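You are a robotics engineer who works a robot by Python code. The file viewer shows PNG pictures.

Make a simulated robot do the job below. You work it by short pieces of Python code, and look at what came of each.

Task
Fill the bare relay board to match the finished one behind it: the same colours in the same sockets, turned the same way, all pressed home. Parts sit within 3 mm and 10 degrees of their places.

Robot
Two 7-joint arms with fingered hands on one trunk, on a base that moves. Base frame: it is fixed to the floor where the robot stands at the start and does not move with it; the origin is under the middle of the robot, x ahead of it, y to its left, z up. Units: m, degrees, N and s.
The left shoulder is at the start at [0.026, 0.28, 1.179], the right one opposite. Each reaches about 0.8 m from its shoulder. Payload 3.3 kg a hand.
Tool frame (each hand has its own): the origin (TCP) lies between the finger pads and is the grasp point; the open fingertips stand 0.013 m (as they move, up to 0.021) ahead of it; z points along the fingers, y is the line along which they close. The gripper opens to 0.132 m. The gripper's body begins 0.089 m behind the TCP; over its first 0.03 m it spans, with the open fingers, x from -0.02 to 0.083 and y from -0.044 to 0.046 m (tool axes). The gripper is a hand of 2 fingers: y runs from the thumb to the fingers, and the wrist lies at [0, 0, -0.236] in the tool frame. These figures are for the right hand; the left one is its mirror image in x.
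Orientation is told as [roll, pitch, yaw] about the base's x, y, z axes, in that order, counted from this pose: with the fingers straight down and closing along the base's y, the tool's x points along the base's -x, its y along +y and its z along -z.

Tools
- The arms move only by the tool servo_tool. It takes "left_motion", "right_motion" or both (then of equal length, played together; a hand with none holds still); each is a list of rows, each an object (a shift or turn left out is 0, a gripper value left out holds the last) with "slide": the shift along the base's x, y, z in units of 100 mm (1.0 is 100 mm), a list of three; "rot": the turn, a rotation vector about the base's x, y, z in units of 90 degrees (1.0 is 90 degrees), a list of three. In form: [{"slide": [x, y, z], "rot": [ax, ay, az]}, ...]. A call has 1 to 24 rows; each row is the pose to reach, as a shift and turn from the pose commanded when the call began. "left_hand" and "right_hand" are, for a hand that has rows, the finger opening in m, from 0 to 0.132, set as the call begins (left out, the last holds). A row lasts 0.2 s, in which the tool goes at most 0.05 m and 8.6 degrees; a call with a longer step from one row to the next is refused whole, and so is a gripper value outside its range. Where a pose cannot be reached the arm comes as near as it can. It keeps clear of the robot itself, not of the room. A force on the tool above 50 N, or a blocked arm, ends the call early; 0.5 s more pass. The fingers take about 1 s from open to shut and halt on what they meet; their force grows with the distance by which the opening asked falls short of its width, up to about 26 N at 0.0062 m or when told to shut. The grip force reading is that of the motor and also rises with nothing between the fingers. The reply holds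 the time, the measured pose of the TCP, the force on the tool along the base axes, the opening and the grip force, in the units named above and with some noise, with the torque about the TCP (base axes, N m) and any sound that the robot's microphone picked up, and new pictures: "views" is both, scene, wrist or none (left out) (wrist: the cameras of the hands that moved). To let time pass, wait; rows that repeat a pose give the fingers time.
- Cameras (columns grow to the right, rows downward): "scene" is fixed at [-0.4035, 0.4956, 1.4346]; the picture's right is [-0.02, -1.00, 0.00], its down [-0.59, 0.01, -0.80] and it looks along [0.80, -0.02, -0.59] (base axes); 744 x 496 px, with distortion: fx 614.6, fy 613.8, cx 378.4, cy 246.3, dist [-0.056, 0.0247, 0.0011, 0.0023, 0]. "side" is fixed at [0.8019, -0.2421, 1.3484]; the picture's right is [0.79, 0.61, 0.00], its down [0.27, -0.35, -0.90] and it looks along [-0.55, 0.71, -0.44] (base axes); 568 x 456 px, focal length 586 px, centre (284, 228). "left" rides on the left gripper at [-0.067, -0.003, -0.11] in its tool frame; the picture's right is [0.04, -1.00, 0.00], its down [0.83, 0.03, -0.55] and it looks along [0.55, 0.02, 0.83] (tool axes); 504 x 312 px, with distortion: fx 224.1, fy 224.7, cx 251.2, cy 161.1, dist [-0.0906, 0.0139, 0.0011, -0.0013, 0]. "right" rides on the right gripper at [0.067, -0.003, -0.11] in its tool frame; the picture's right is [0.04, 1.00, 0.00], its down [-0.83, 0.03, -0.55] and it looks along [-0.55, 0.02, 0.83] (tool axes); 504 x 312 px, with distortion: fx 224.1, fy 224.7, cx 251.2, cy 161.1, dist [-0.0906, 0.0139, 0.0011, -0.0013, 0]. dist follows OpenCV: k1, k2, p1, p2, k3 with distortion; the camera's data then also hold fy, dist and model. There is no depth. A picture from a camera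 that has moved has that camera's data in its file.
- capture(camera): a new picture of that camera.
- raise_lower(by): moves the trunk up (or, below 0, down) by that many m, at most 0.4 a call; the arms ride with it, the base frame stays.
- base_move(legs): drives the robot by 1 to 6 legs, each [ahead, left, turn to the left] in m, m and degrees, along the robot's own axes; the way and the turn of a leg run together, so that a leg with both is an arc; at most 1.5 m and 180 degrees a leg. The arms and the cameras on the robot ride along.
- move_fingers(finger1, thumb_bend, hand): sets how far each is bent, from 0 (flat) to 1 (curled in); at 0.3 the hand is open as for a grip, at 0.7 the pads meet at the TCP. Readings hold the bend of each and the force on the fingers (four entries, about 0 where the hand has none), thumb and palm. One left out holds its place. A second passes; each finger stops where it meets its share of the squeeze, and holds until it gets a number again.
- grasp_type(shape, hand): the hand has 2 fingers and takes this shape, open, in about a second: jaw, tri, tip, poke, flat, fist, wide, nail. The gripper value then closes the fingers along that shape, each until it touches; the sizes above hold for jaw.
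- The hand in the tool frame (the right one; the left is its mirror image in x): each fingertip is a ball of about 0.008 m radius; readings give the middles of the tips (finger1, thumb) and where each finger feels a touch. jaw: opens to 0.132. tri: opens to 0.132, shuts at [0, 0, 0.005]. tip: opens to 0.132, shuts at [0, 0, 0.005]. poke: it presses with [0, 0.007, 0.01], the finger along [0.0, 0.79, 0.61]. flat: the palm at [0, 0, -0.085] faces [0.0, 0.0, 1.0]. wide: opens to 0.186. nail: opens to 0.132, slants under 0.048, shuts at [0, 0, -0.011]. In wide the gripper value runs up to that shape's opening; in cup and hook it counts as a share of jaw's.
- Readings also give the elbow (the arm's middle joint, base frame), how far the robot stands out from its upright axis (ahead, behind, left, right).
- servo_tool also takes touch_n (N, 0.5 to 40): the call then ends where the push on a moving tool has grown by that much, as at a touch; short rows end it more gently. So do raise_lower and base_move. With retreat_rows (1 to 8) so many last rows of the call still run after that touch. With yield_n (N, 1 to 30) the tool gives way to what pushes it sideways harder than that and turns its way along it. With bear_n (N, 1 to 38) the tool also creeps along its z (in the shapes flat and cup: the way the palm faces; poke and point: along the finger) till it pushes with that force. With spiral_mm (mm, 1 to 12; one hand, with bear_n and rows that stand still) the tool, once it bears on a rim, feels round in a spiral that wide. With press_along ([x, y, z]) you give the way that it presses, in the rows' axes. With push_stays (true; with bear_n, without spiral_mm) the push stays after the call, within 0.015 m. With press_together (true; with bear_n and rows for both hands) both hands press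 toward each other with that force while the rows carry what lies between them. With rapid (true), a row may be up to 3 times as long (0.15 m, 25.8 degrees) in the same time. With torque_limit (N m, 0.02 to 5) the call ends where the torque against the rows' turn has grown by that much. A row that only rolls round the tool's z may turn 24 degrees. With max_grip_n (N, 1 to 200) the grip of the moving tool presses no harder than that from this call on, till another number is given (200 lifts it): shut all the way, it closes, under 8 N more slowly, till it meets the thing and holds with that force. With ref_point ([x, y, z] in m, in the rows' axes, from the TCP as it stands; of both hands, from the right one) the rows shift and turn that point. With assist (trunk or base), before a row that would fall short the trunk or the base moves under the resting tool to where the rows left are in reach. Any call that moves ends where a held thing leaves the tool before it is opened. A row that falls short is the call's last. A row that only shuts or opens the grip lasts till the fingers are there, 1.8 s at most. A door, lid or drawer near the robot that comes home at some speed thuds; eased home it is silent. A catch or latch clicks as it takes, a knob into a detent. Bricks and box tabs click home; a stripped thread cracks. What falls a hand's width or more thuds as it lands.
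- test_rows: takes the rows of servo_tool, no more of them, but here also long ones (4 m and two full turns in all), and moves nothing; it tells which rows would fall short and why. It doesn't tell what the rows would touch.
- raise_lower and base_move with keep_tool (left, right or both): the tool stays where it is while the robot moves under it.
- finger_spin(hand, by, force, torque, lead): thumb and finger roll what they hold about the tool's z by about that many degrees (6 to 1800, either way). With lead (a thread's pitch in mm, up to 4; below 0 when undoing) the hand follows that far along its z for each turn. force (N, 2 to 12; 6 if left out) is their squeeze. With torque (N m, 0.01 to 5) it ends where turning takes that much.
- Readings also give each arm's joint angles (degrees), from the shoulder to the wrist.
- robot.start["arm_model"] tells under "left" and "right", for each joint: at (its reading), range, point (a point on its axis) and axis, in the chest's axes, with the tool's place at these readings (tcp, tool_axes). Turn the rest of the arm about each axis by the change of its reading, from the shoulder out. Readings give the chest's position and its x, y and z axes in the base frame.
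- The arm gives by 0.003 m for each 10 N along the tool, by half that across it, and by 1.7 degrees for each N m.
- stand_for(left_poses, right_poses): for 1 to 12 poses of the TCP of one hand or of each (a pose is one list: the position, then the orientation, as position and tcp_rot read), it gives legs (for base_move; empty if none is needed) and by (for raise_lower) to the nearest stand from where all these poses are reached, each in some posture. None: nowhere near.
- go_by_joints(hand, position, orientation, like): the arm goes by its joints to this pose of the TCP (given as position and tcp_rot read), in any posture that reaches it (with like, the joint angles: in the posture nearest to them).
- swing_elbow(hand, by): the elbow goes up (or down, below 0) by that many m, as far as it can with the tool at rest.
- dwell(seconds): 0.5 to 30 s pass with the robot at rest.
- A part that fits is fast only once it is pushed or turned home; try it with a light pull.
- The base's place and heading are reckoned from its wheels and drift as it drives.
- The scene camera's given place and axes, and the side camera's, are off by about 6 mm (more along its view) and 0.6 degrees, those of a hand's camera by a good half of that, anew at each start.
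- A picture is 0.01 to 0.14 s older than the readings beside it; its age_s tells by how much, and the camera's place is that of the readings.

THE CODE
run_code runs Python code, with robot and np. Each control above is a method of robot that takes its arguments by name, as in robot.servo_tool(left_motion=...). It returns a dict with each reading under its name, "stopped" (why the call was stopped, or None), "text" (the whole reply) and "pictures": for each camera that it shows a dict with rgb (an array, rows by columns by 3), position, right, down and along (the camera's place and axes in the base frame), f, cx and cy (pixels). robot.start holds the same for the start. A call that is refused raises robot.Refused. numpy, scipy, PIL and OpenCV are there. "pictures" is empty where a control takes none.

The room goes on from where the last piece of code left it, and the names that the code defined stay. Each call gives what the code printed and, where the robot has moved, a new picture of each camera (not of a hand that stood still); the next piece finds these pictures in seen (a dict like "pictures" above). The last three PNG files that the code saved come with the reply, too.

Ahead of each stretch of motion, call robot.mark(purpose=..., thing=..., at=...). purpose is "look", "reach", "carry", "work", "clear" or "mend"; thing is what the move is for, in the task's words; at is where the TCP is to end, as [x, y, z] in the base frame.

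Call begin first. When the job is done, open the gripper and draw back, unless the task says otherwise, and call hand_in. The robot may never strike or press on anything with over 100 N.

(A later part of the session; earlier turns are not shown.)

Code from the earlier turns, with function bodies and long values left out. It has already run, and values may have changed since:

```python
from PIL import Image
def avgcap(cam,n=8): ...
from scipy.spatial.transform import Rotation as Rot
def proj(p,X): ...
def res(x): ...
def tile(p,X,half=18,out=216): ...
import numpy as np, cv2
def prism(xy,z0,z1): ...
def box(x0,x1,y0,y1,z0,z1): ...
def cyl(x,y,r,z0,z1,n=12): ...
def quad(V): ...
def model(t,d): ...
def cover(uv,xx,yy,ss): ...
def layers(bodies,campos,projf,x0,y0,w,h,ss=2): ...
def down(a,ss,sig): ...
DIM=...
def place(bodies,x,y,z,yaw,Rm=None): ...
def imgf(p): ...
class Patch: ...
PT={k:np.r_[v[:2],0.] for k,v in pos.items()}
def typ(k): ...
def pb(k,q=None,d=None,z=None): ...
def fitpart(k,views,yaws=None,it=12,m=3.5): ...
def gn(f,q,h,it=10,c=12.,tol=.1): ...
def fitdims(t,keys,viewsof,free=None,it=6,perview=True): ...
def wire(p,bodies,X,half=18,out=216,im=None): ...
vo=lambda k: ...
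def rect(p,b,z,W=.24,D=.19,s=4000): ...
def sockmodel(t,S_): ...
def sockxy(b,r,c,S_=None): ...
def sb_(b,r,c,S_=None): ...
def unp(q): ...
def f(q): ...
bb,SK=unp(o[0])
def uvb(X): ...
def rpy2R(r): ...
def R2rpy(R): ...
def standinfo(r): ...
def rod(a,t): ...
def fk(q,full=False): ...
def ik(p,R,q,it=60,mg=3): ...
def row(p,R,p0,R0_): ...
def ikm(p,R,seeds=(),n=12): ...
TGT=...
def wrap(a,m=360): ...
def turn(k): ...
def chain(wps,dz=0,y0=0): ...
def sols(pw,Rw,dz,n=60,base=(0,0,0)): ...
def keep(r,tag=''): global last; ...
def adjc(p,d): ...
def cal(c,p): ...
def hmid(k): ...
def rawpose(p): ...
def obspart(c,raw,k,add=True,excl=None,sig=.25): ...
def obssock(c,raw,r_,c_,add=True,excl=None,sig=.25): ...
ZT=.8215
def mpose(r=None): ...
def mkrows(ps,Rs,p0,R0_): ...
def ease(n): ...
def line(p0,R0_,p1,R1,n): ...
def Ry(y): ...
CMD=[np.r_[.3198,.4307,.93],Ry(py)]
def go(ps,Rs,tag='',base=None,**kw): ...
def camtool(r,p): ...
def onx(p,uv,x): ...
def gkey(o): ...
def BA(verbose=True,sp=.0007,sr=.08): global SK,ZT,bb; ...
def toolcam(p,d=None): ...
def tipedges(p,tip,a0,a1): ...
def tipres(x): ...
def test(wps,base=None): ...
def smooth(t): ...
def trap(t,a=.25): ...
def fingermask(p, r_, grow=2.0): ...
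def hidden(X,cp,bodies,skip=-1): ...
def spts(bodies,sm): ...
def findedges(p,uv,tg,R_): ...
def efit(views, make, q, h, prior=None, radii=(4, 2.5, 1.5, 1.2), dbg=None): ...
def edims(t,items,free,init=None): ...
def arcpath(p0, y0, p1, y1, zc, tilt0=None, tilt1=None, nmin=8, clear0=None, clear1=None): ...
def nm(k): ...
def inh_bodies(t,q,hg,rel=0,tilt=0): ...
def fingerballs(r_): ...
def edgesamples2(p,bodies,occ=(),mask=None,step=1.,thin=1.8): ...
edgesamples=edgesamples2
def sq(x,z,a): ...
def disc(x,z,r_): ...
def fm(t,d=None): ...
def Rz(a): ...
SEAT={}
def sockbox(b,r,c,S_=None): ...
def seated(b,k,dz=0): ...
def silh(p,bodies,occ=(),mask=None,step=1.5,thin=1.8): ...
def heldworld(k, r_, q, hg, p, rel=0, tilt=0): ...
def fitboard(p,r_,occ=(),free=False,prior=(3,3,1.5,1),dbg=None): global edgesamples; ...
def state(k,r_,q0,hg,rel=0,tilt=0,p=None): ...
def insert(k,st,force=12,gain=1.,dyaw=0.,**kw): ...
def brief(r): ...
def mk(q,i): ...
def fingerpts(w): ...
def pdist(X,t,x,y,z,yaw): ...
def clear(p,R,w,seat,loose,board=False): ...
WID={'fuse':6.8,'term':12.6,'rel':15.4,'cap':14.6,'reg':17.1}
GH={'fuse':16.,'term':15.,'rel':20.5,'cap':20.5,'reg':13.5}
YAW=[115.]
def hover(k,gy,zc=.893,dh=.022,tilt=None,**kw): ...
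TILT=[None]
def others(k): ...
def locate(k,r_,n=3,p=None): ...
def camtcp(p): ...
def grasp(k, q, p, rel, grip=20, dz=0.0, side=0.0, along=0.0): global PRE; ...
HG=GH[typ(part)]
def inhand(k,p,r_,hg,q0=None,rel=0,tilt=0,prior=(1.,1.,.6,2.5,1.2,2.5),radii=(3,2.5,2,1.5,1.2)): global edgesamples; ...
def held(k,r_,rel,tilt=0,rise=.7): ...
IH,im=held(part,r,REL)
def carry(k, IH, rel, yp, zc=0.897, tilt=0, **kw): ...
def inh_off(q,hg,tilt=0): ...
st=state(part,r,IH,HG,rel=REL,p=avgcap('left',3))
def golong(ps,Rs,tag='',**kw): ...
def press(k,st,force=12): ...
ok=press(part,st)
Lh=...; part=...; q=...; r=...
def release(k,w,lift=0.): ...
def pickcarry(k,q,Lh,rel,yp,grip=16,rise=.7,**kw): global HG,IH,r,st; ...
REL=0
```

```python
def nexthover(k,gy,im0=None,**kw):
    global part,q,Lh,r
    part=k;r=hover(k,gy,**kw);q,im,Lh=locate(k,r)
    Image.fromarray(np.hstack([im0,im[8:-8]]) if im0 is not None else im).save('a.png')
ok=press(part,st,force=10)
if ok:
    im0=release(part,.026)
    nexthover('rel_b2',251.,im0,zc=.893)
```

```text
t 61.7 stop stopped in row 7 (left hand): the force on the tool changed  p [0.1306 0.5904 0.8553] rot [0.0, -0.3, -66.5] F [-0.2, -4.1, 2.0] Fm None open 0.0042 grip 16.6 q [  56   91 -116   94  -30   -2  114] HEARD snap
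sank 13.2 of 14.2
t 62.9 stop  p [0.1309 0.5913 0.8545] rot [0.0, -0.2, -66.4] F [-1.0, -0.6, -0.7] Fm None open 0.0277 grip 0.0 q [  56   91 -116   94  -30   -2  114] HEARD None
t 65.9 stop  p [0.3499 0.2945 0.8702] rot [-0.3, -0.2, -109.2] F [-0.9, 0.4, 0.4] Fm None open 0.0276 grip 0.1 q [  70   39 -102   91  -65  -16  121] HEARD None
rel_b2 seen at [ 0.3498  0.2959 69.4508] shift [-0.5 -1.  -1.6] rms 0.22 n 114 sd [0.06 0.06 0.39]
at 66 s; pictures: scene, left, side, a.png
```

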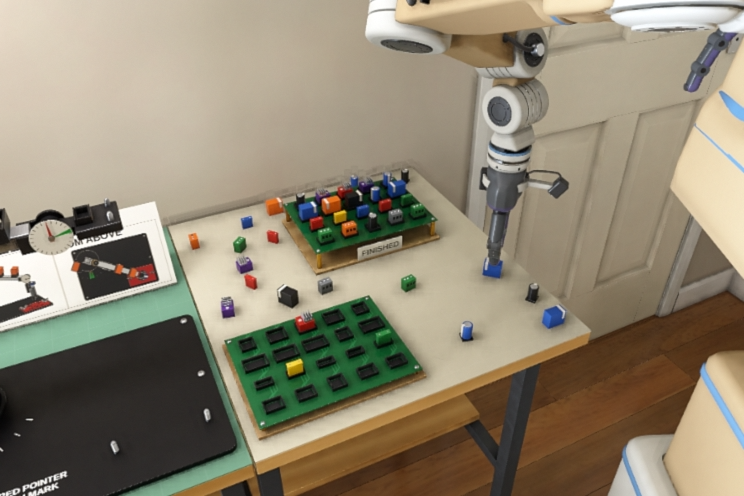

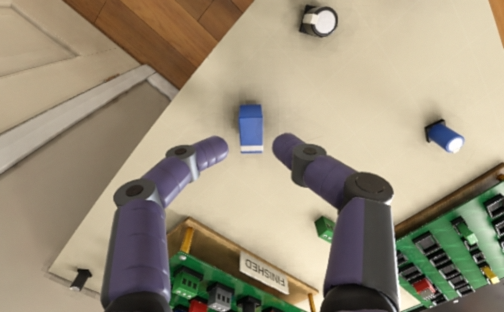

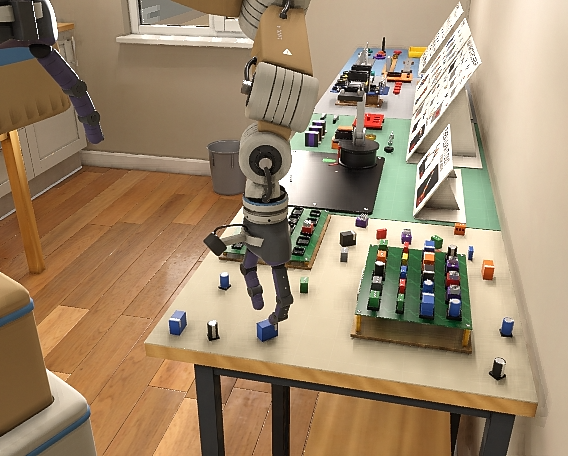

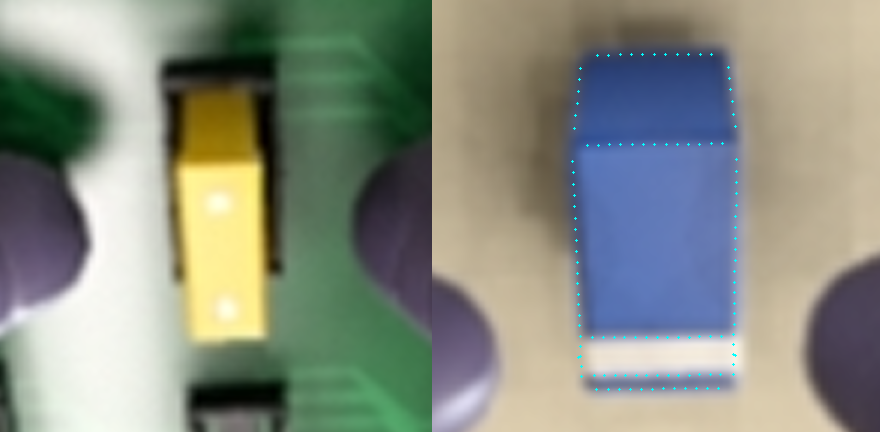

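```python
REL=180;pickcarry(part,q,Lh,REL,294.6)
```

```text
shift [ -0.2   2.1 -22.4] yaw 249.5
t 67.2 stop  p [0.3504 0.298  0.8469] rot [-0.1, -0.3, -110.5] F [-0.4, 0.1, 0.2] Fm None open 0.0276 grip 0.1 q [  67   38 -103   87  -61  -17  116] HEARD None
t 68.3 stop  p [0.3506 0.2979 0.8469] rot [-0.1, -0.3, -110.5] F [-0.5, 0.3, -0.3] Fm [-0.22, 0.01, 0.24] open 0.0132 grip 16.0 q [  67   38 -103   87  -61  -17  116] HEARD None
[[-0.0004, 0.0134, 0.0049], [0.0, -0.0131, 0.0037]] [[0.0006, 0.0093, 0.0038], [0.0, -0.0076, 0.004]]
before [ 1.9  0.7 -0.1 -0.  -0.   1.5] 0.22 213
held   [ 1.6  0.6  0.4 -0.4  0.2  1.2] 0.2 174
t 70.7 stop  p [0.2163 0.4906 0.8758] rot [-0.2, 0.2, -66.7] F [-0.4, 0.3, -0.1] Fm None open 0.0132 grip 16.3 q [  58   80 -101  106  -50  -16  133] HEARD None
in hand [ 1.9  0.8  0.8 -1.4 -0.3  0.9] 0.25 186 | board [ 0.04  0.   -0.04 -0.1 ] 0.28 519 | err u,v,z mm [ 1.6  -1.56 13.48] yaw -0.4 lean u,v [-0.   1.6]
at 71 s; pictures: scene, left, side, a.png
```

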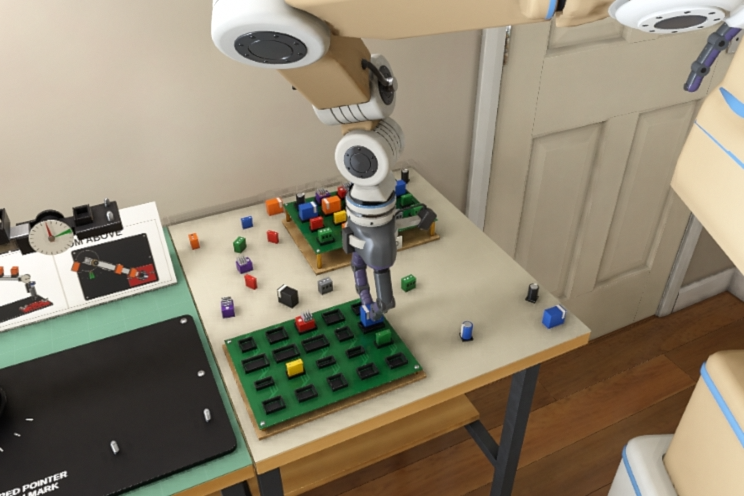

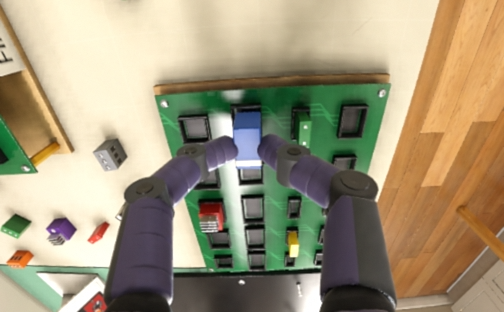

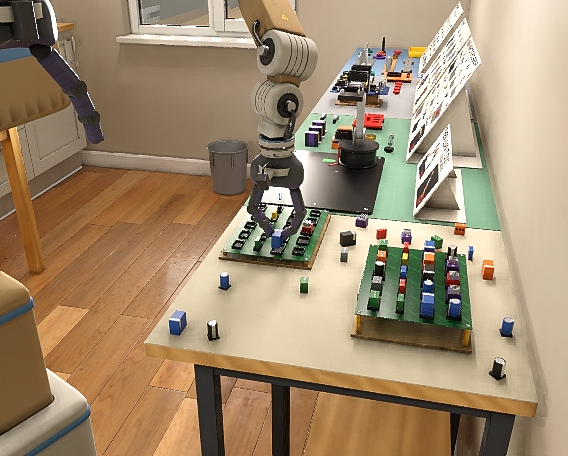

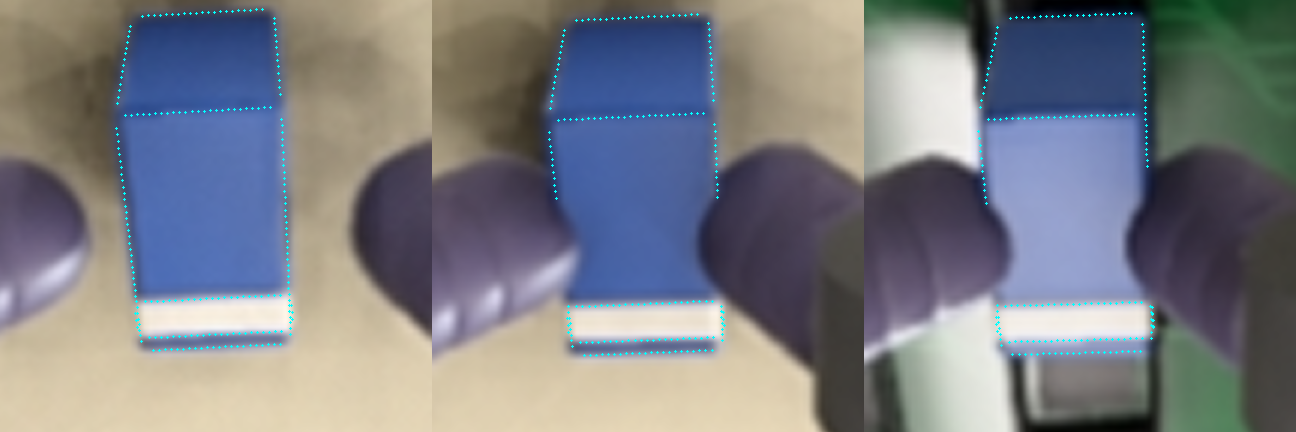

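```python
def approach(k,st,rel,tilt=0):
    global r
    e=st['err'];p0=CMD[0].copy();d=np.r_[-e[:2],0];dz=max(e[2]-.007,0);R1=Rz(-st['yaw']*.7)@CMD[1];YAW[0]-=st['yaw']*.7
    r=go([p0+d*.8-[0,0,dz*.6],p0+d-[0,0,dz]],[R1]*2,'approach',views='wrist');assert not r['stopped']
    print('reading-CMD',((np.array(r['left_position'])-CMD[0])*1e3).round(1))
    return state(k,r,st['q'],HG,rel=rel,tilt=tilt,p=avgcap('left',2))
print('reading-CMD',((np.array(last['left_position'])-CMD[0])*1e3).round(1))
st=approach(part,st,REL)
ok=press(part,st,force=10)
```

```text
reading-CMD [-0.3 -1.1  1.5]
t 71.4 stop  p [0.2174 0.493  0.8696] rot [0.2, -0.2, -66.2] F [-0.6, -0.7, 1.1] Fm None open 0.0132 grip 16.3 q [  57   80 -101  104  -48  -15  133] HEARD None
reading-CMD [ 0.  -0.8  1.8]
in hand [ 1.9  0.8  1.1 -1.6 -0.3  1.1] 0.24 184 | board [-1.05  0.11  0.16  0.03] 0.29 533 | err u,v,z mm [-0.25  1.31  7.62] yaw 0.3 lean u,v [-0.3  1.4]
t 73.0 stop stopped in row 5 (left hand): the force on the tool changed  p [0.2177 0.4909 0.863 ] rot [0.1, -0.1, -66.6] F [0.9, -3.0, 2.7] Fm None open 0.014 grip 16.3 q [  56   79 -101  103  -46  -15  132] HEARD snap
sank 4.8 of 7.6
at 73 s; pictures: scene, left, side
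```

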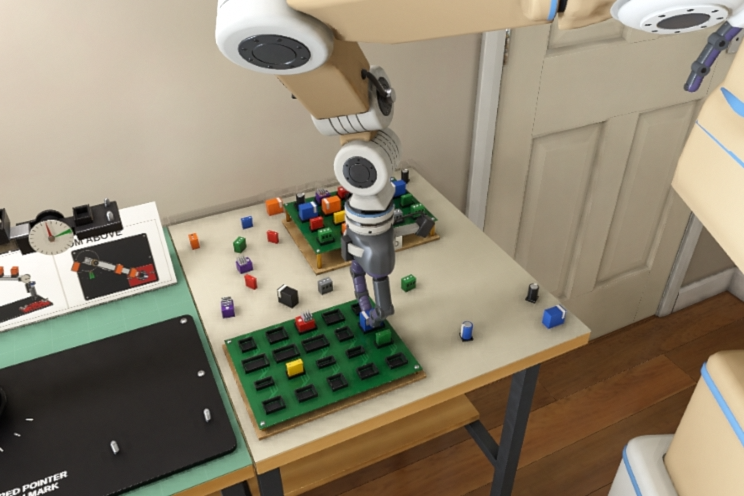

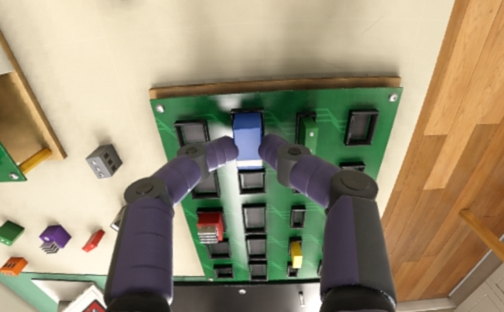

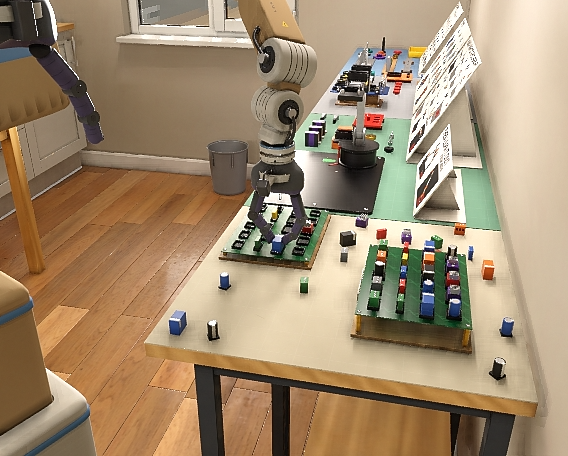

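```python
def seatcheck(p,r_,keys=None):
    (b1,S1),o=fitboard(p,r_);pw=cal('left',p);m=fingermask(p,r_,1.5);out=[]
    for k in keys or SEAT:
        uv=proj(pw,[*sockxy(b1,*TGT[k][:2]),.85])[0]
        if not(10<uv[0]<494 and 10<uv[1]<300): continue
        occ=[b for kk in SEAT if kk!=k for b in seated(b1,kk,.0005)]
        def mk(q,i):
            B=seated(b1,k,q[0]*1e-3)
            if typ(k)=='cap': B=B[1:]
            if typ(k)=='reg': B=B[:2]
            V,F=B[0];V=V.copy();V[V[:,2]<b1[2]+.005,2]=b1[2]+.006;return [(V,F)]+B[1:]
        global edgesamples
        def es(p,b,occ=(),mask=None):
            sm=edgesamples2(p,b,occ,mask)
            return sm[spts(b,sm)[:,2]>b1[2]+.012] if len(sm) else sm
        edgesamples=es
        try: f=efit([(pw,m,occ)],mk,[.5],[.1],[3],(3,2,1.5))
        finally: edgesamples=edgesamples2
        if f[2]>12: out.append(f'{k} dz {f[0][0]:.1f}+-{f[3][0]:.1f} rms {f[1]:.2f}')
    print('seats:','; '.join(out))
def release(k,w,lift=0.):
    robot.mark(purpose='clear',thing=nm(k),at=list(CMD[0]+[0,0,lift]))
    F=last['left_ft_force'][2];up=float(np.clip((F-1.2)/3500,0,.0008))
    r=go([CMD[0]+[0,0,up]]*2,[CMD[1]]*2,'open',left_hand=w,views='wrist');SEAT[k]=1
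    im=tile(toolcam(r['pictures']['left']),[0,0,.008],36,432)
    assert not r.get('heard') and r['left_opening']>w-.003
    try: seatcheck(avgcap('left',2),r)
    except Exception as e: print('check failed',e)
    CMD[0]=np.array(r['left_position'])
    if lift:
        r=go([CMD[0]+[0,0,lift*a] for a in(.25,.7,1)],[CMD[1]]*3,'up',views='none');assert not r.get('heard')
    return im
im0=release(part,.023)
nexthover('cap_b1',100.,im0,zc=.90)
```

```text
t 75.2 stop  p [0.2169 0.492  0.8622] rot [0.1, 0.0, -66.7] F [0.3, 1.2, 0.0] Fm None open 0.0239 grip 0.2 q [  56   79 -101  103  -46  -16  132] HEARD None
seats: fuse_g dz 0.1+-0.3 rms 0.47; reg_r dz 1.5+-0.2 rms 0.51; fuse_y dz 0.9+-0.2 rms 0.30; rel_b2 dz 0.3+-0.1 rms 0.37
t 79.0 stop  p [0.2112 0.426  0.8998] rot [0.2, -0.3, -163.5] F [-0.6, 0.6, 0.1] Fm None open 0.024 grip 0.1 q [  63   77 -102  120  -58  -23   53] HEARD None
t 82.7 stop  p [0.2053 0.3594 0.8702] rot [0.2, 0.0, 100.4] F [0.4, -0.1, 0.0] Fm None open 0.024 grip 0.0 q [  59   64 -105  120  -57  -32  -31] HEARD None
cap_b1 seen at [ 0.2089  0.3567 99.8301] shift [ 0.7 -0.7 -0.6] rms 0.27 n 100 sd [0.06 0.07 1.17]
at 83 s; pictures: scene, left, side, a.png
```

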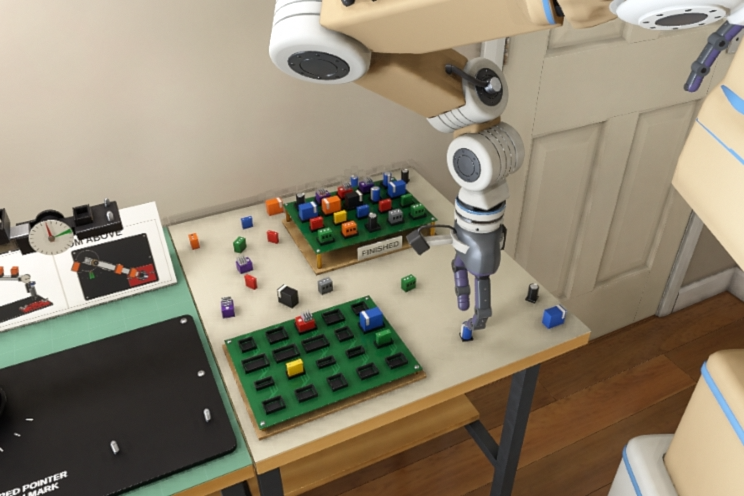

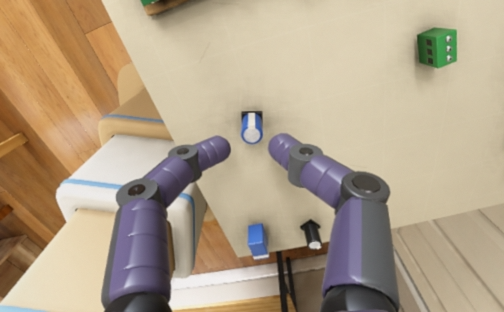

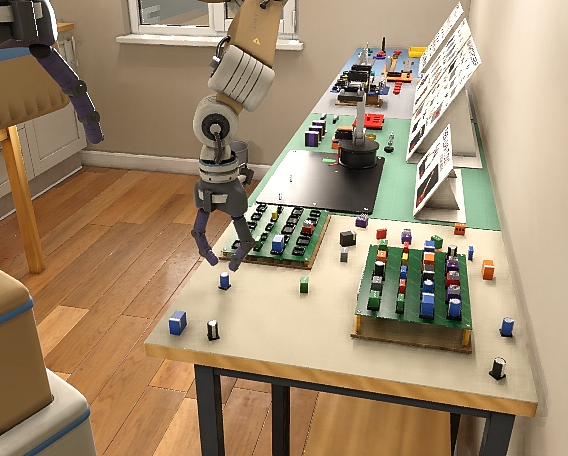

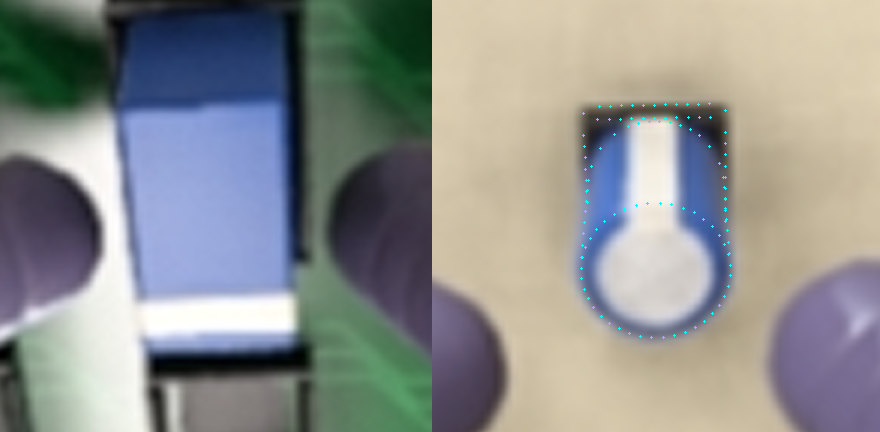

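```python
_fm2=fm
def fm(t,d=None):
    B=_fm2(t,d);d=DIM[t] if d is None else d
    if t=='cap':
        L,hb,D,H,sw=d;r_=D/2+.4;w=2.3
        B=B+[quad([[r_,-w,hb+2],[r_,w,hb+2],[r_,w,H],[r_,-w,H]]),disc(0,H+.3,5.7)]
    return B
def grasp(k,q,p,rel,grip=16,dz=0.,side=0.,along=0.,tilt=0):
    global PRE
    tw,Rw=camtcp(p);gy=YAW[0]+wrap(q[2]-rel-YAW[0]);tv=None if not tilt else Rz(gy)@[0,np.radians(tilt),0]
    R1=Rot.from_rotvec(tv if tilt else [0,0,0]).as_matrix()@Ry(gy)
    tipc=np.r_[q[:2],ZT+(GH[typ(k)]+dz)*1e-3]+Rz(gy)@[along*1e-3,side*1e-3,0]
    gp=tipc-R1@[0,0,.0053];tz=.6*(tw[2]-.0006)+.4*CMD[0][2]
    d=gp-np.r_[.7*tw[:2]+.3*CMD[0][:2],tz];p0=CMD[0].copy();print('shift',(d*1e3).round(1),'yaw',round(gy,1),'seen-CMD',((tw-CMD[0])*1e3).round(1))
    ps=[p0+d*[a,a,b] for a,b in[(.8,.2),(1,.6),(1,.9),(1,1)]]
    r=go(ps,[R1]*4,'down',views='wrist');YAW[0]=gy;TILT[0]=tv;PT[k]=q.copy()
    if r['stopped'] or abs(r['left_ft_force'][2])>3: print('CONTACT?');return None
    PRE=(r,r['pictures']['left'])
    o0,_=inhand(k,PRE[1],r,GH[typ(k)],rel=rel,tilt=tilt,prior=(3,3,.3,.2,.2,2.5),radii=(5,4,3,2,1.5));e=o0[0][:2]+[along,side];print('offset before closing',o0[0].round(1))
    if abs(e[0])>(1.4 if typ(k)=='cap' else 3) or abs(e[1])>2.2:
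        r=go([CMD[0]+Rz(gy)@np.r_[e*.8e-3,0]],[R1],'centre',views='wrist');PRE=(r,r['pictures']['left'])
    r=go([CMD[0]],[CMD[1]],'close',left_hand=0.,max_grip_n=grip,views='wrist');print(r['left_fingertips'],r.get('left_touch'))
    return r
def held(k,r_,rel,tilt=0,rise=.7):
    hg=GH[typ(k)]
    o0,i0=inhand(k,PRE[1],PRE[0],hg,rel=rel,tilt=tilt,prior=(3,3,.3,.2,.2,2.5),radii=(5,4,3,2,1.5,1.2));print('before',o0[0].round(1),round(o0[1],2),o0[2])
    q0=o0[0]+[0,0,rise,0,0,0];q0[1]=.5
    G=avgcap('left',3);o1,i1=inhand(k,G,r_,hg,q0=q0,rel=rel,tilt=tilt);print('held  ',o1[0].round(1),round(o1[1],2),o1[2])
    return o1[0],np.hstack([i0,i1])
REL=0;pickcarry(part,q,Lh,REL,204.6)
```

```text
shift [  1.4  -1.  -23. ] yaw 99.8 seen-CMD [-0.9  0.5  2.3]
t 84.0 stop  p [0.2084 0.3575 0.847 ] rot [0.4, 0.1, 99.8] F [-1.0, 0.0, -0.2] Fm None open 0.024 grip 0.0 q [  56   61 -105  115  -52  -33  -36] HEARD None
offset before closing [ 1.3  0.4 -0.1 -0.   0.   0.2]
t 85.3 stop  p [0.21   0.3574 0.847 ] rot [0.3, 0.1, 99.8] F [-0.3, 1.0, -0.3] Fm [0.07, 0.21, 0.04] open 0.0137 grip 8.7 q [  56   61 -105  115  -52  -33  -36] HEARD None
[[-0.0002, 0.0128, 0.0037], [0.0004, -0.013, 0.0037]] [[-0.0004, 0.0079, 0.0041], [-0.0018, -0.0073, 0.0038]]
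before [ 1.3  0.5 -0.1 -0.   0.   0.2] 0.24 243
held   [ 1.   0.6  0.6 -0.8 -0.2  0. ] 0.26 189
t 89.7 stop  p [0.252  0.5078 0.8746] rot [0.2, -0.1, -155.3] F [-0.2, 0.1, -0.6] Fm None open 0.0126 grip 7.3 q [ 59  76 -98  96 -52 -11  41] HEARD None
in hand [ 1.6  0.5  0.4 -1.1 -0.3 -0.6] 0.28 177 | board [ 0.54 -1.51 -0.09  0.15] 0.28 773 | err u,v,z mm [-0.79 -0.95 12.23] yaw -0.6 lean u,v [0.9 0.2]
at 90 s; pictures: scene, left, side, a.png
```

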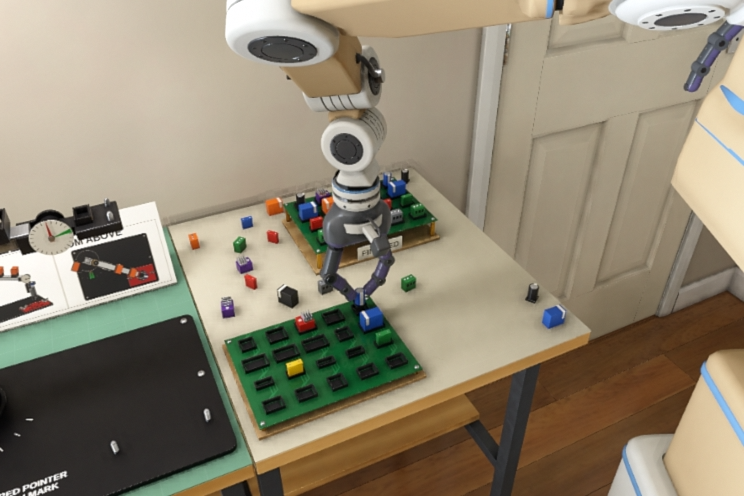

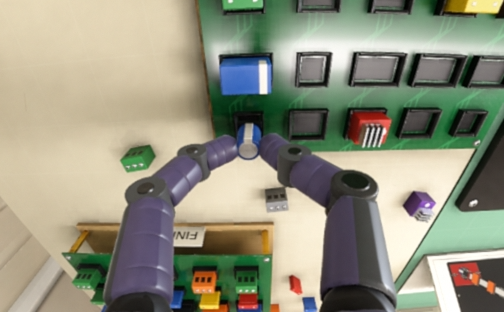

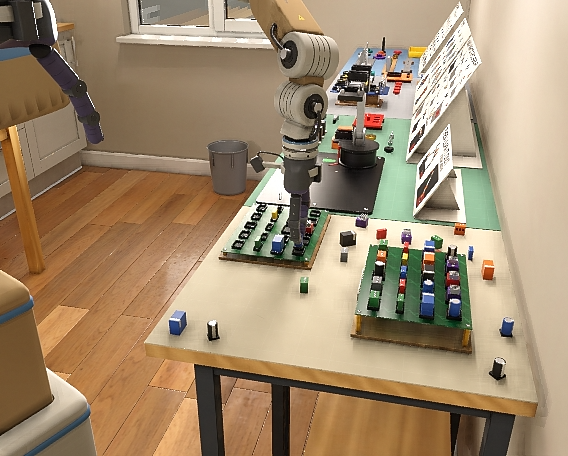

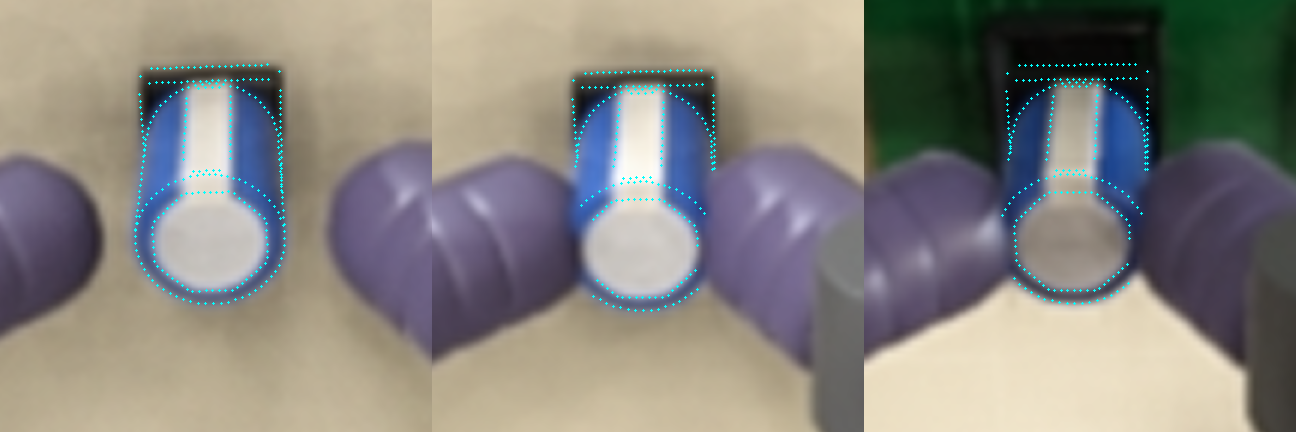

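```python
def press(k,st,force=10,gain=.65):
    assert np.abs(st['err'][:2]).max()<.003 and abs(st['yaw'])<4
    robot.mark(purpose='work',thing=nm(k),at=list(CMD[0]-st['err']))
    r=insert(k,st,force=force,gain=gain,dyaw=st['yaw']*.7);YAW[0]-=st['yaw']*.7
    return r.get('heard')=='snap'
ok=press(part,st,force=8)
if ok:
    im0=release(part,.026)
    nexthover('rel_b1',114.,im0,zc=.90)
```

```text
t 91.7 stop stopped in row 8 (left hand): the force on the tool changed  p [0.2528 0.5073 0.8605] rot [0.3, 0.0, -155.3] F [-1.0, -0.1, 1.3] Fm None open 0.0139 grip 14.1 q [ 57  75 -98  93 -49 -10  40] HEARD snap
sank 13.6 of 12.2
t 93.1 stop  p [0.2526 0.5073 0.8602] rot [0.3, 0.0, -155.3] F [-0.8, 0.1, -0.3] Fm [-0.17, -0.17, 0.52] open 0.0246 grip 0.0 q [ 57  75 -98  93 -49 -10  40] HEARD None
seats: reg_r dz -0.2+-0.1 rms 0.46; rel_b2 dz 1.0+-0.1 rms 0.41; cap_b1 dz 0.1+-0.1 rms 0.42
t 97.1 stop  p [0.2356 0.2278 0.8697] rot [0.0, 0.2, 113.8] F [1.0, -0.1, -0.4] Fm None open 0.0252 grip 0.2 q [  67   33 -111  116  -67  -32   14] HEARD None
rel_b1 seen at [  0.234    0.2271 -66.222 ] shift [-0.3 -0.5 -0.1] rms 0.26 n 118 sd [0.06 0.06 0.38]
at 97 s; pictures: scene, left, side, a.png
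```

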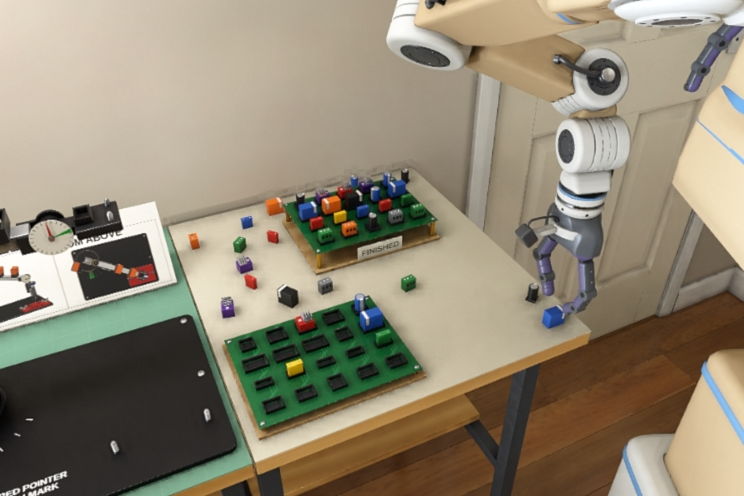

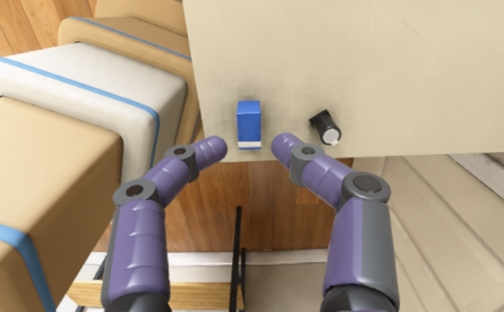

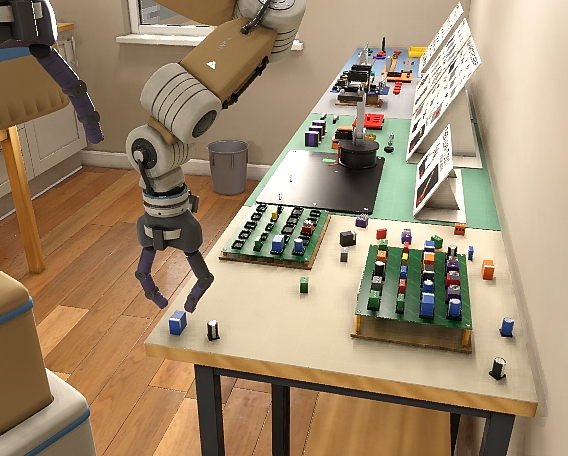

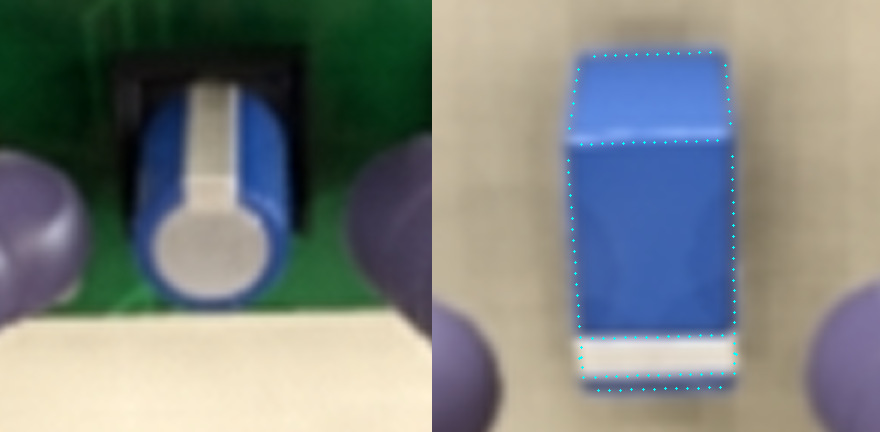

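```python
import inspect
def grasp(k,q,p,rel,grip=16,dz=0.,side=0.,along=0.,tilt=0,bias=1.2):
    global PRE
    tw,Rw=camtcp(p);gy=YAW[0]+wrap(q[2]-rel-YAW[0]);tv=None if not tilt else Rz(gy)@[0,np.radians(tilt),0]
    R1=Rot.from_rotvec(tv if tilt else [0,0,0]).as_matrix()@Ry(gy)
    tipc=np.r_[q[:2],ZT+(GH[typ(k)]+dz)*1e-3]+Rz(gy)@[(along+bias)*1e-3,side*1e-3,0]
    gp=tipc-R1@[0,0,.0053];tz=.6*(tw[2]-.0006)+.4*CMD[0][2]
    d=gp-np.r_[.7*tw[:2]+.3*CMD[0][:2],tz];p0=CMD[0].copy();print('shift',(d*1e3).round(1),'yaw',round(gy,1),'seen-CMD',((tw-CMD[0])*1e3).round(1))
    ps=[p0+d*[a,a,b] for a,b in[(.8,.2),(1,.6),(1,.9),(1,1)]]
    r=go(ps,[R1]*4,'down',views='wrist');YAW[0]=gy;TILT[0]=tv;PT[k]=q.copy()
    if r['stopped'] or abs(r['left_ft_force'][2])>3: print('CONTACT?');return None
    PRE=(r,r['pictures']['left'])
    o0,_=inhand(k,PRE[1],r,GH[typ(k)],rel=rel,tilt=tilt,prior=(3,3,.3,.2,.2,2.5),radii=(5,4,3,2,1.5));e=o0[0][:2]+[along,side];print('offset before closing',o0[0].round(1))
    if abs(e[0])>(1.1 if typ(k)=='cap' else 3) or abs(e[1])>2.2:
        r=go([CMD[0]+Rz(gy)@np.r_[e*.8e-3,0]],[R1],'centre',views='wrist');PRE=(r,r['pictures']['left'])
    r=go([CMD[0]],[CMD[1]],'close',left_hand=0.,max_grip_n=grip,views='wrist');print(r['left_fingertips'],r.get('left_touch'))
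    return r
def pickcarry(k,q,Lh,rel,yp,grip=16,rise=.7,zc=.90,tilt=0,**kw):
    global IH,HG,st,r
    r=grasp(k,q,Lh,rel,grip=grip,tilt=tilt,**kw);HG=GH[typ(k)]
    assert r is not None and WID[typ(k)]-6.5<r['left_opening']*1e3<WID[typ(k)]+1.5
    IH,im=held(k,r,rel,rise=rise,tilt=tilt);Image.fromarray(im).save('a.png')
    assert np.abs(IH[3:]).max()<7
    r=carry(k,IH,rel,yp,zc=zc,tilt=tilt);assert not r['stopped']
    st=state(k,r,IH,HG,rel=rel,tilt=tilt,p=avgcap('left',3));Image.fromarray(np.hstack([im,st['im']])).save('a.png')
REL=180;pickcarry(part,q,Lh,REL,114.6)
```

```text
shift [ -0.9   1.1 -23.1] yaw 113.8 seen-CMD [ 0.1 -0.8  2.5]
t 98.3 stop  p [0.2338 0.2296 0.8474] rot [0.0, 0.2, 113.8] F [-0.7, -0.1, 0.3] Fm None open 0.0252 grip 0.1 q [  63   33 -112  111  -63  -34    9] HEARD None
offset before closing [ 0.4 -0.3 -0.1 -0.  -0.  -0.1]
t 99.5 stop  p [0.2337 0.2299 0.8472] rot [0.0, 0.2, 113.9] F [-0.1, -0.2, 0.5] Fm [0.28, -0.1, 0.26] open 0.0136 grip 15.8 q [  63   33 -112  111  -63  -34    9] HEARD None
[[-0.0001, 0.0141, 0.0043], [0.0004, -0.0114, 0.0037]] [[-0.0003, 0.0091, 0.0033], [0.0, -0.0072, 0.0035]]
before [ 0.4 -0.3 -0.1 -0.  -0.  -0.1] 0.2 215
held   [-0.1  1.2  0.9 -2.4 -0.5 -0.1] 0.19 184
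t 103.2 stop  p [0.1474 0.6441 0.8745] rot [0.1, 0.1, 114.5] F [-0.3, 0.2, -0.7] Fm None open 0.0136 grip 16.4 q [  60   91 -114   81  -36    7  -71] HEARD None
in hand [ 0.1  1.1  1.2 -3.4 -1.   0.6] 0.26 184 | board [ 0.11  0.76 -0.36  0.14] 0.29 486 | err u,v,z mm [ 0.01  0.12 13.16] yaw 0.4 lean u,v [ 1.1 -3.1]
at 103 s; pictures: scene, left, side, a.png
```

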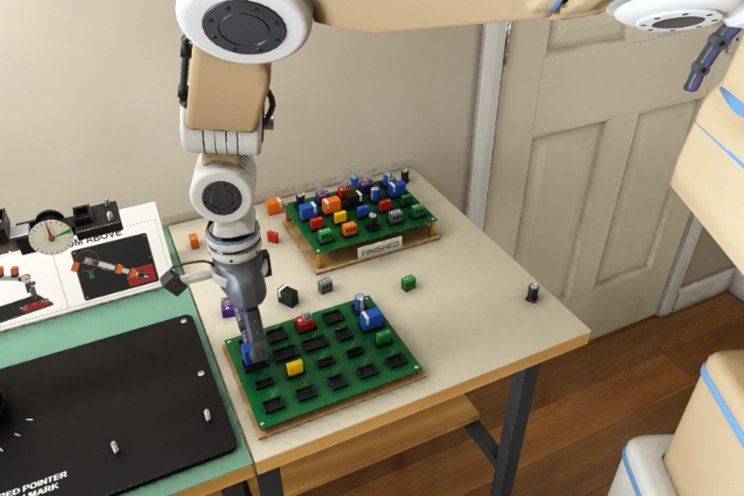

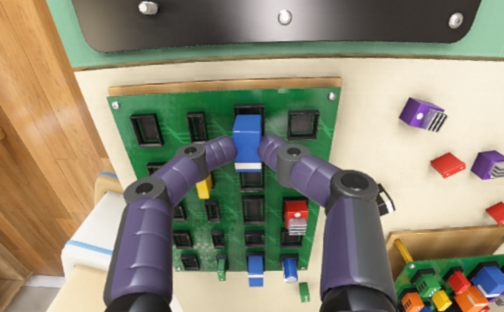

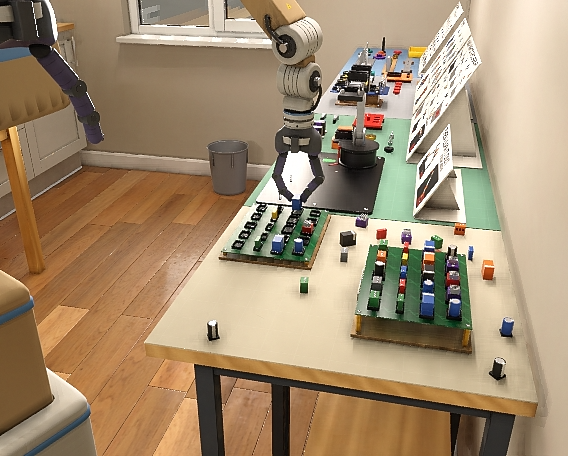

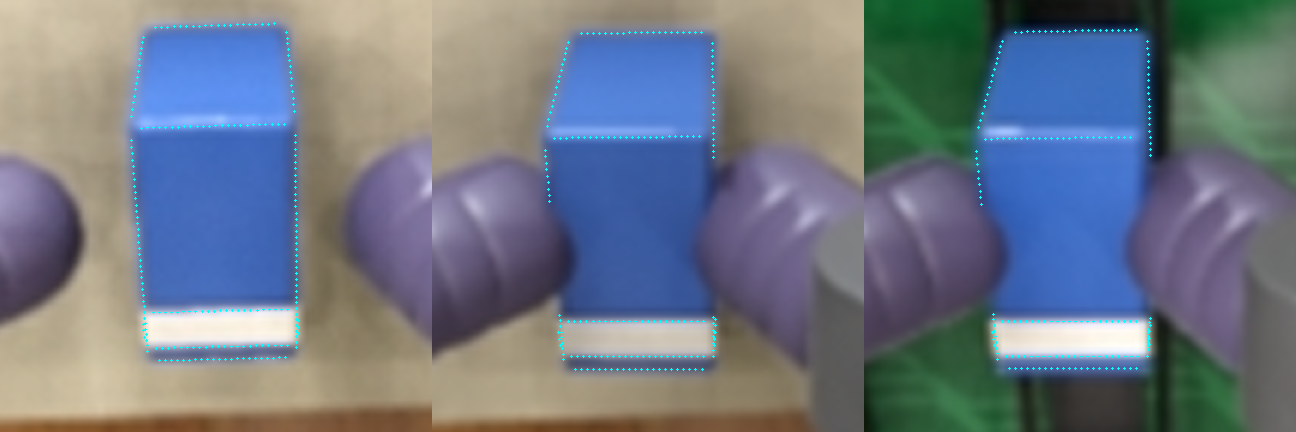

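```python
def insert(k,st,force=12,gain=1.,dyaw=0.,**kw):
    e=st['err'];p0=CMD[0].copy();d=np.r_[-e[:2]*gain,0];h=e[2]
    ax=np.cross(st['up'],[0,0,1]);Rc=Rot.from_rotvec(ax*.7).as_matrix() if np.linalg.norm(ax)>np.radians(2.4) else np.eye(3)
    lev=st['tw']-st['bot'];d=d+(Rc@lev-lev)*[1,1,0]
    R1=Rc@Rz(-dyaw)@CMD[1];zs=[]
    if h>.009: zs+=[(h-.007)*.4,h-.0065]
    else: zs+=[max(h-.0065,0)]
    zs+=[h-.003,h-.0005,h+.002,h+.0045,h+.007,h+.009]
    r=go([p0+d-[0,0,z] for z in zs],[R1]*len(zs),'insert',touch_n=force,views='wrist',**kw)
    if r['stopped']: CMD[0]=np.r_[CMD[0][:2],r['left_position'][2]]
    TILT[0]=Rot.from_matrix(R1@Ry(YAW[0]-dyaw).T).as_rotvec()
    print('sank',round((p0[2]-r['left_position'][2])*1e3,1),'of',round(h*1e3,1))
    return r
for yp_ in(60,70,80,90): print(yp_,clear(np.r_[sockxy(bb,3,0),bb[2]+.024],Ry(yp_),.025e3,list(SEAT)+['rel_b1'],[]))
ok=press(part,st)
if ok:
    im0=release(part,.025)
    nexthover('cap_k1',101.,im0,zc=.90)
```

```text
60 (8.5, 'rel_b1')
70 (3.8, 'rel_b1')
80 (-0.4, 'rel_b1')
90 (-2.9, 'rel_b1')
t 105.0 stop stopped in row 7 (left hand): the force on the tool changed  p [0.1481 0.6445 0.8617] rot [2.2, 0.7, 114.5] F [-1.8, 0.7, 2.8] Fm None open 0.0148 grip 15.9 q [  58   86 -115   75  -36   12  -71] HEARD snap
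sank 12.1 of 13.2
t 106.3 stop  p [0.1508 0.6452 0.8623] rot [2.1, 0.7, 114.5] F [0.7, -0.7, 0.1] Fm None open 0.0253 grip 0.0 q [  58   86 -115   76  -36   11  -71] HEARD None
seats: fuse_g dz 0.7+-0.3 rms 0.34; reg_r dz -0.6+-0.1 rms 0.36; fuse_y dz 0.6+-0.2 rms 0.34; rel_b2 dz 0.5+-0.1 rms 0.27; cap_b1 dz 0.7+-0.2 rms 0.46; rel_b1 dz 1.0+-0.1 rms 0.31
t 110.1 stop  p [0.2872 0.2452 0.8691] rot [0.1, 0.2, 101.0] F [0.5, 0.4, -0.4] Fm None open 0.0232 grip 0.0 q [  67   36 -104  106  -67  -26  -12] HEARD None
cap_k1 seen at [  0.2878   0.2467 -32.5988] shift [-0.1  0.2  1.9] rms 0.25 n 118 sd [0.05 0.06 1.08]
at 110 s; pictures: scene, left, side, a.png
```

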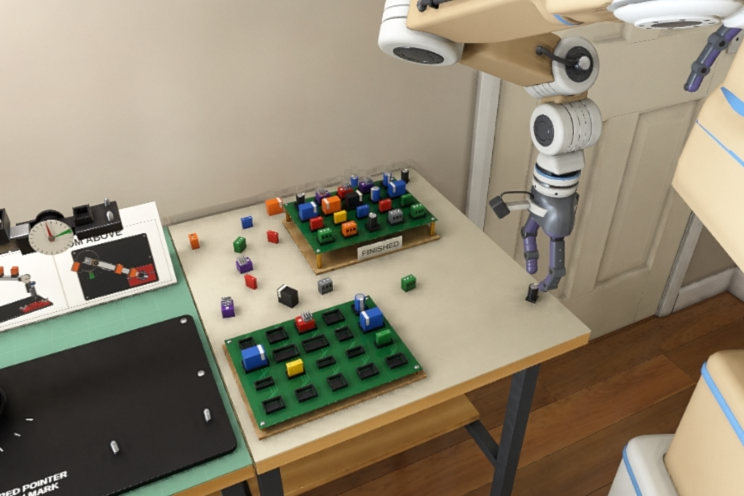

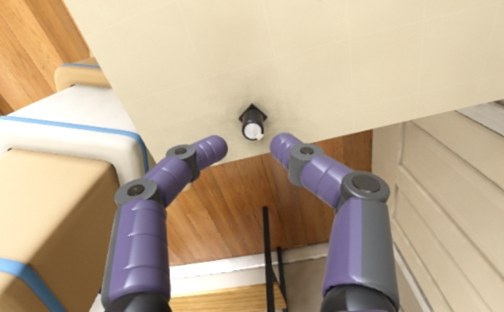

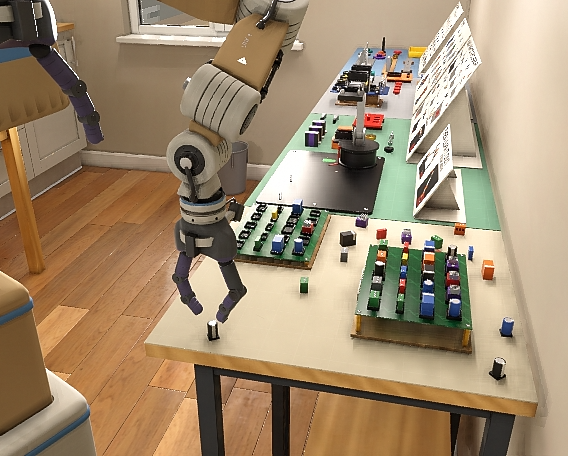

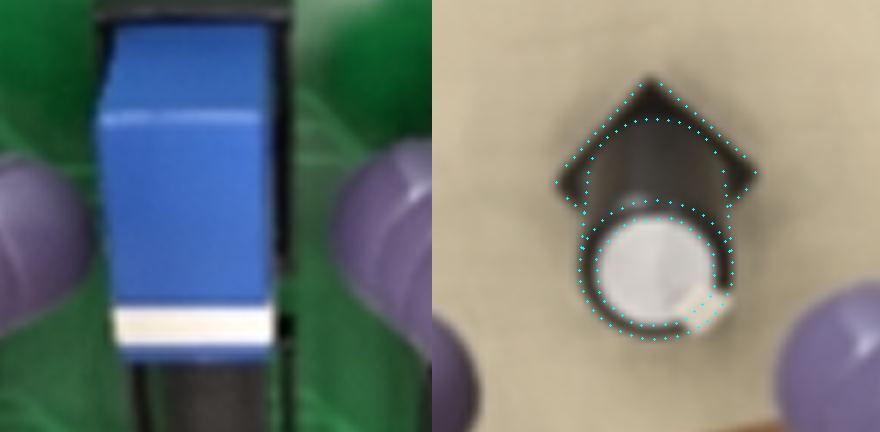

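```python
REL=-125.5;pickcarry(part,q,Lh,REL,60.,bias=.9)
```

```text
shift [  1.    2.8 -21.8] yaw 92.9 seen-CMD [-1.7 -2.4  0.2]
t 111.2 stop  p [0.2882 0.2469 0.8472] rot [0.4, 0.2, 92.9] F [-0.1, -0.4, -0.6] Fm None open 0.0232 grip 0.2 q [  65   35 -106  102  -63  -26  -24] HEARD None
offset before closing [-0.3 -1.1 -0.1 -0.   0.1  0.2]
t 112.4 stop  p [0.2882 0.247  0.8473] rot [0.2, 0.2, 93.0] F [0.3, -1.0, -0.4] Fm [0.18, 0.0, 0.06] open 0.0099 grip 16.6 q [  65   35 -106  102  -63  -26  -24] HEARD None
[[0.0002, 0.0127, 0.0052], [-0.0001, -0.012, 0.0045]] [[0.0004, 0.0093, 0.0056], [0.0009, -0.0061, 0.0034]]
before [-0.4 -1.1 -0.1 -0.   0.1  0.2] 0.27 196
held   [-1.3  0.9  0.6 -2.8  0.7 -0.1] 0.24 124
t 115.9 stop  p [0.1821 0.6601 0.8724] rot [0.1, -0.1, 60.4] F [-0.3, -0.1, -0.8] Fm None open 0.0094 grip 7.2 q [  60   85 -110   71  -40   11 -127] HEARD None
in hand [-1.4  0.6  0.6 -2.1  0.   0.5] 0.26 100 | board [ 0.57 -0.55  0.44  0.09] 0.3 341 | err u,v,z mm [ 0.85 -0.85 10.87] yaw 0.8 lean u,v [-1.7 -1.2]
at 116 s; pictures: scene, left, side, a.png
```

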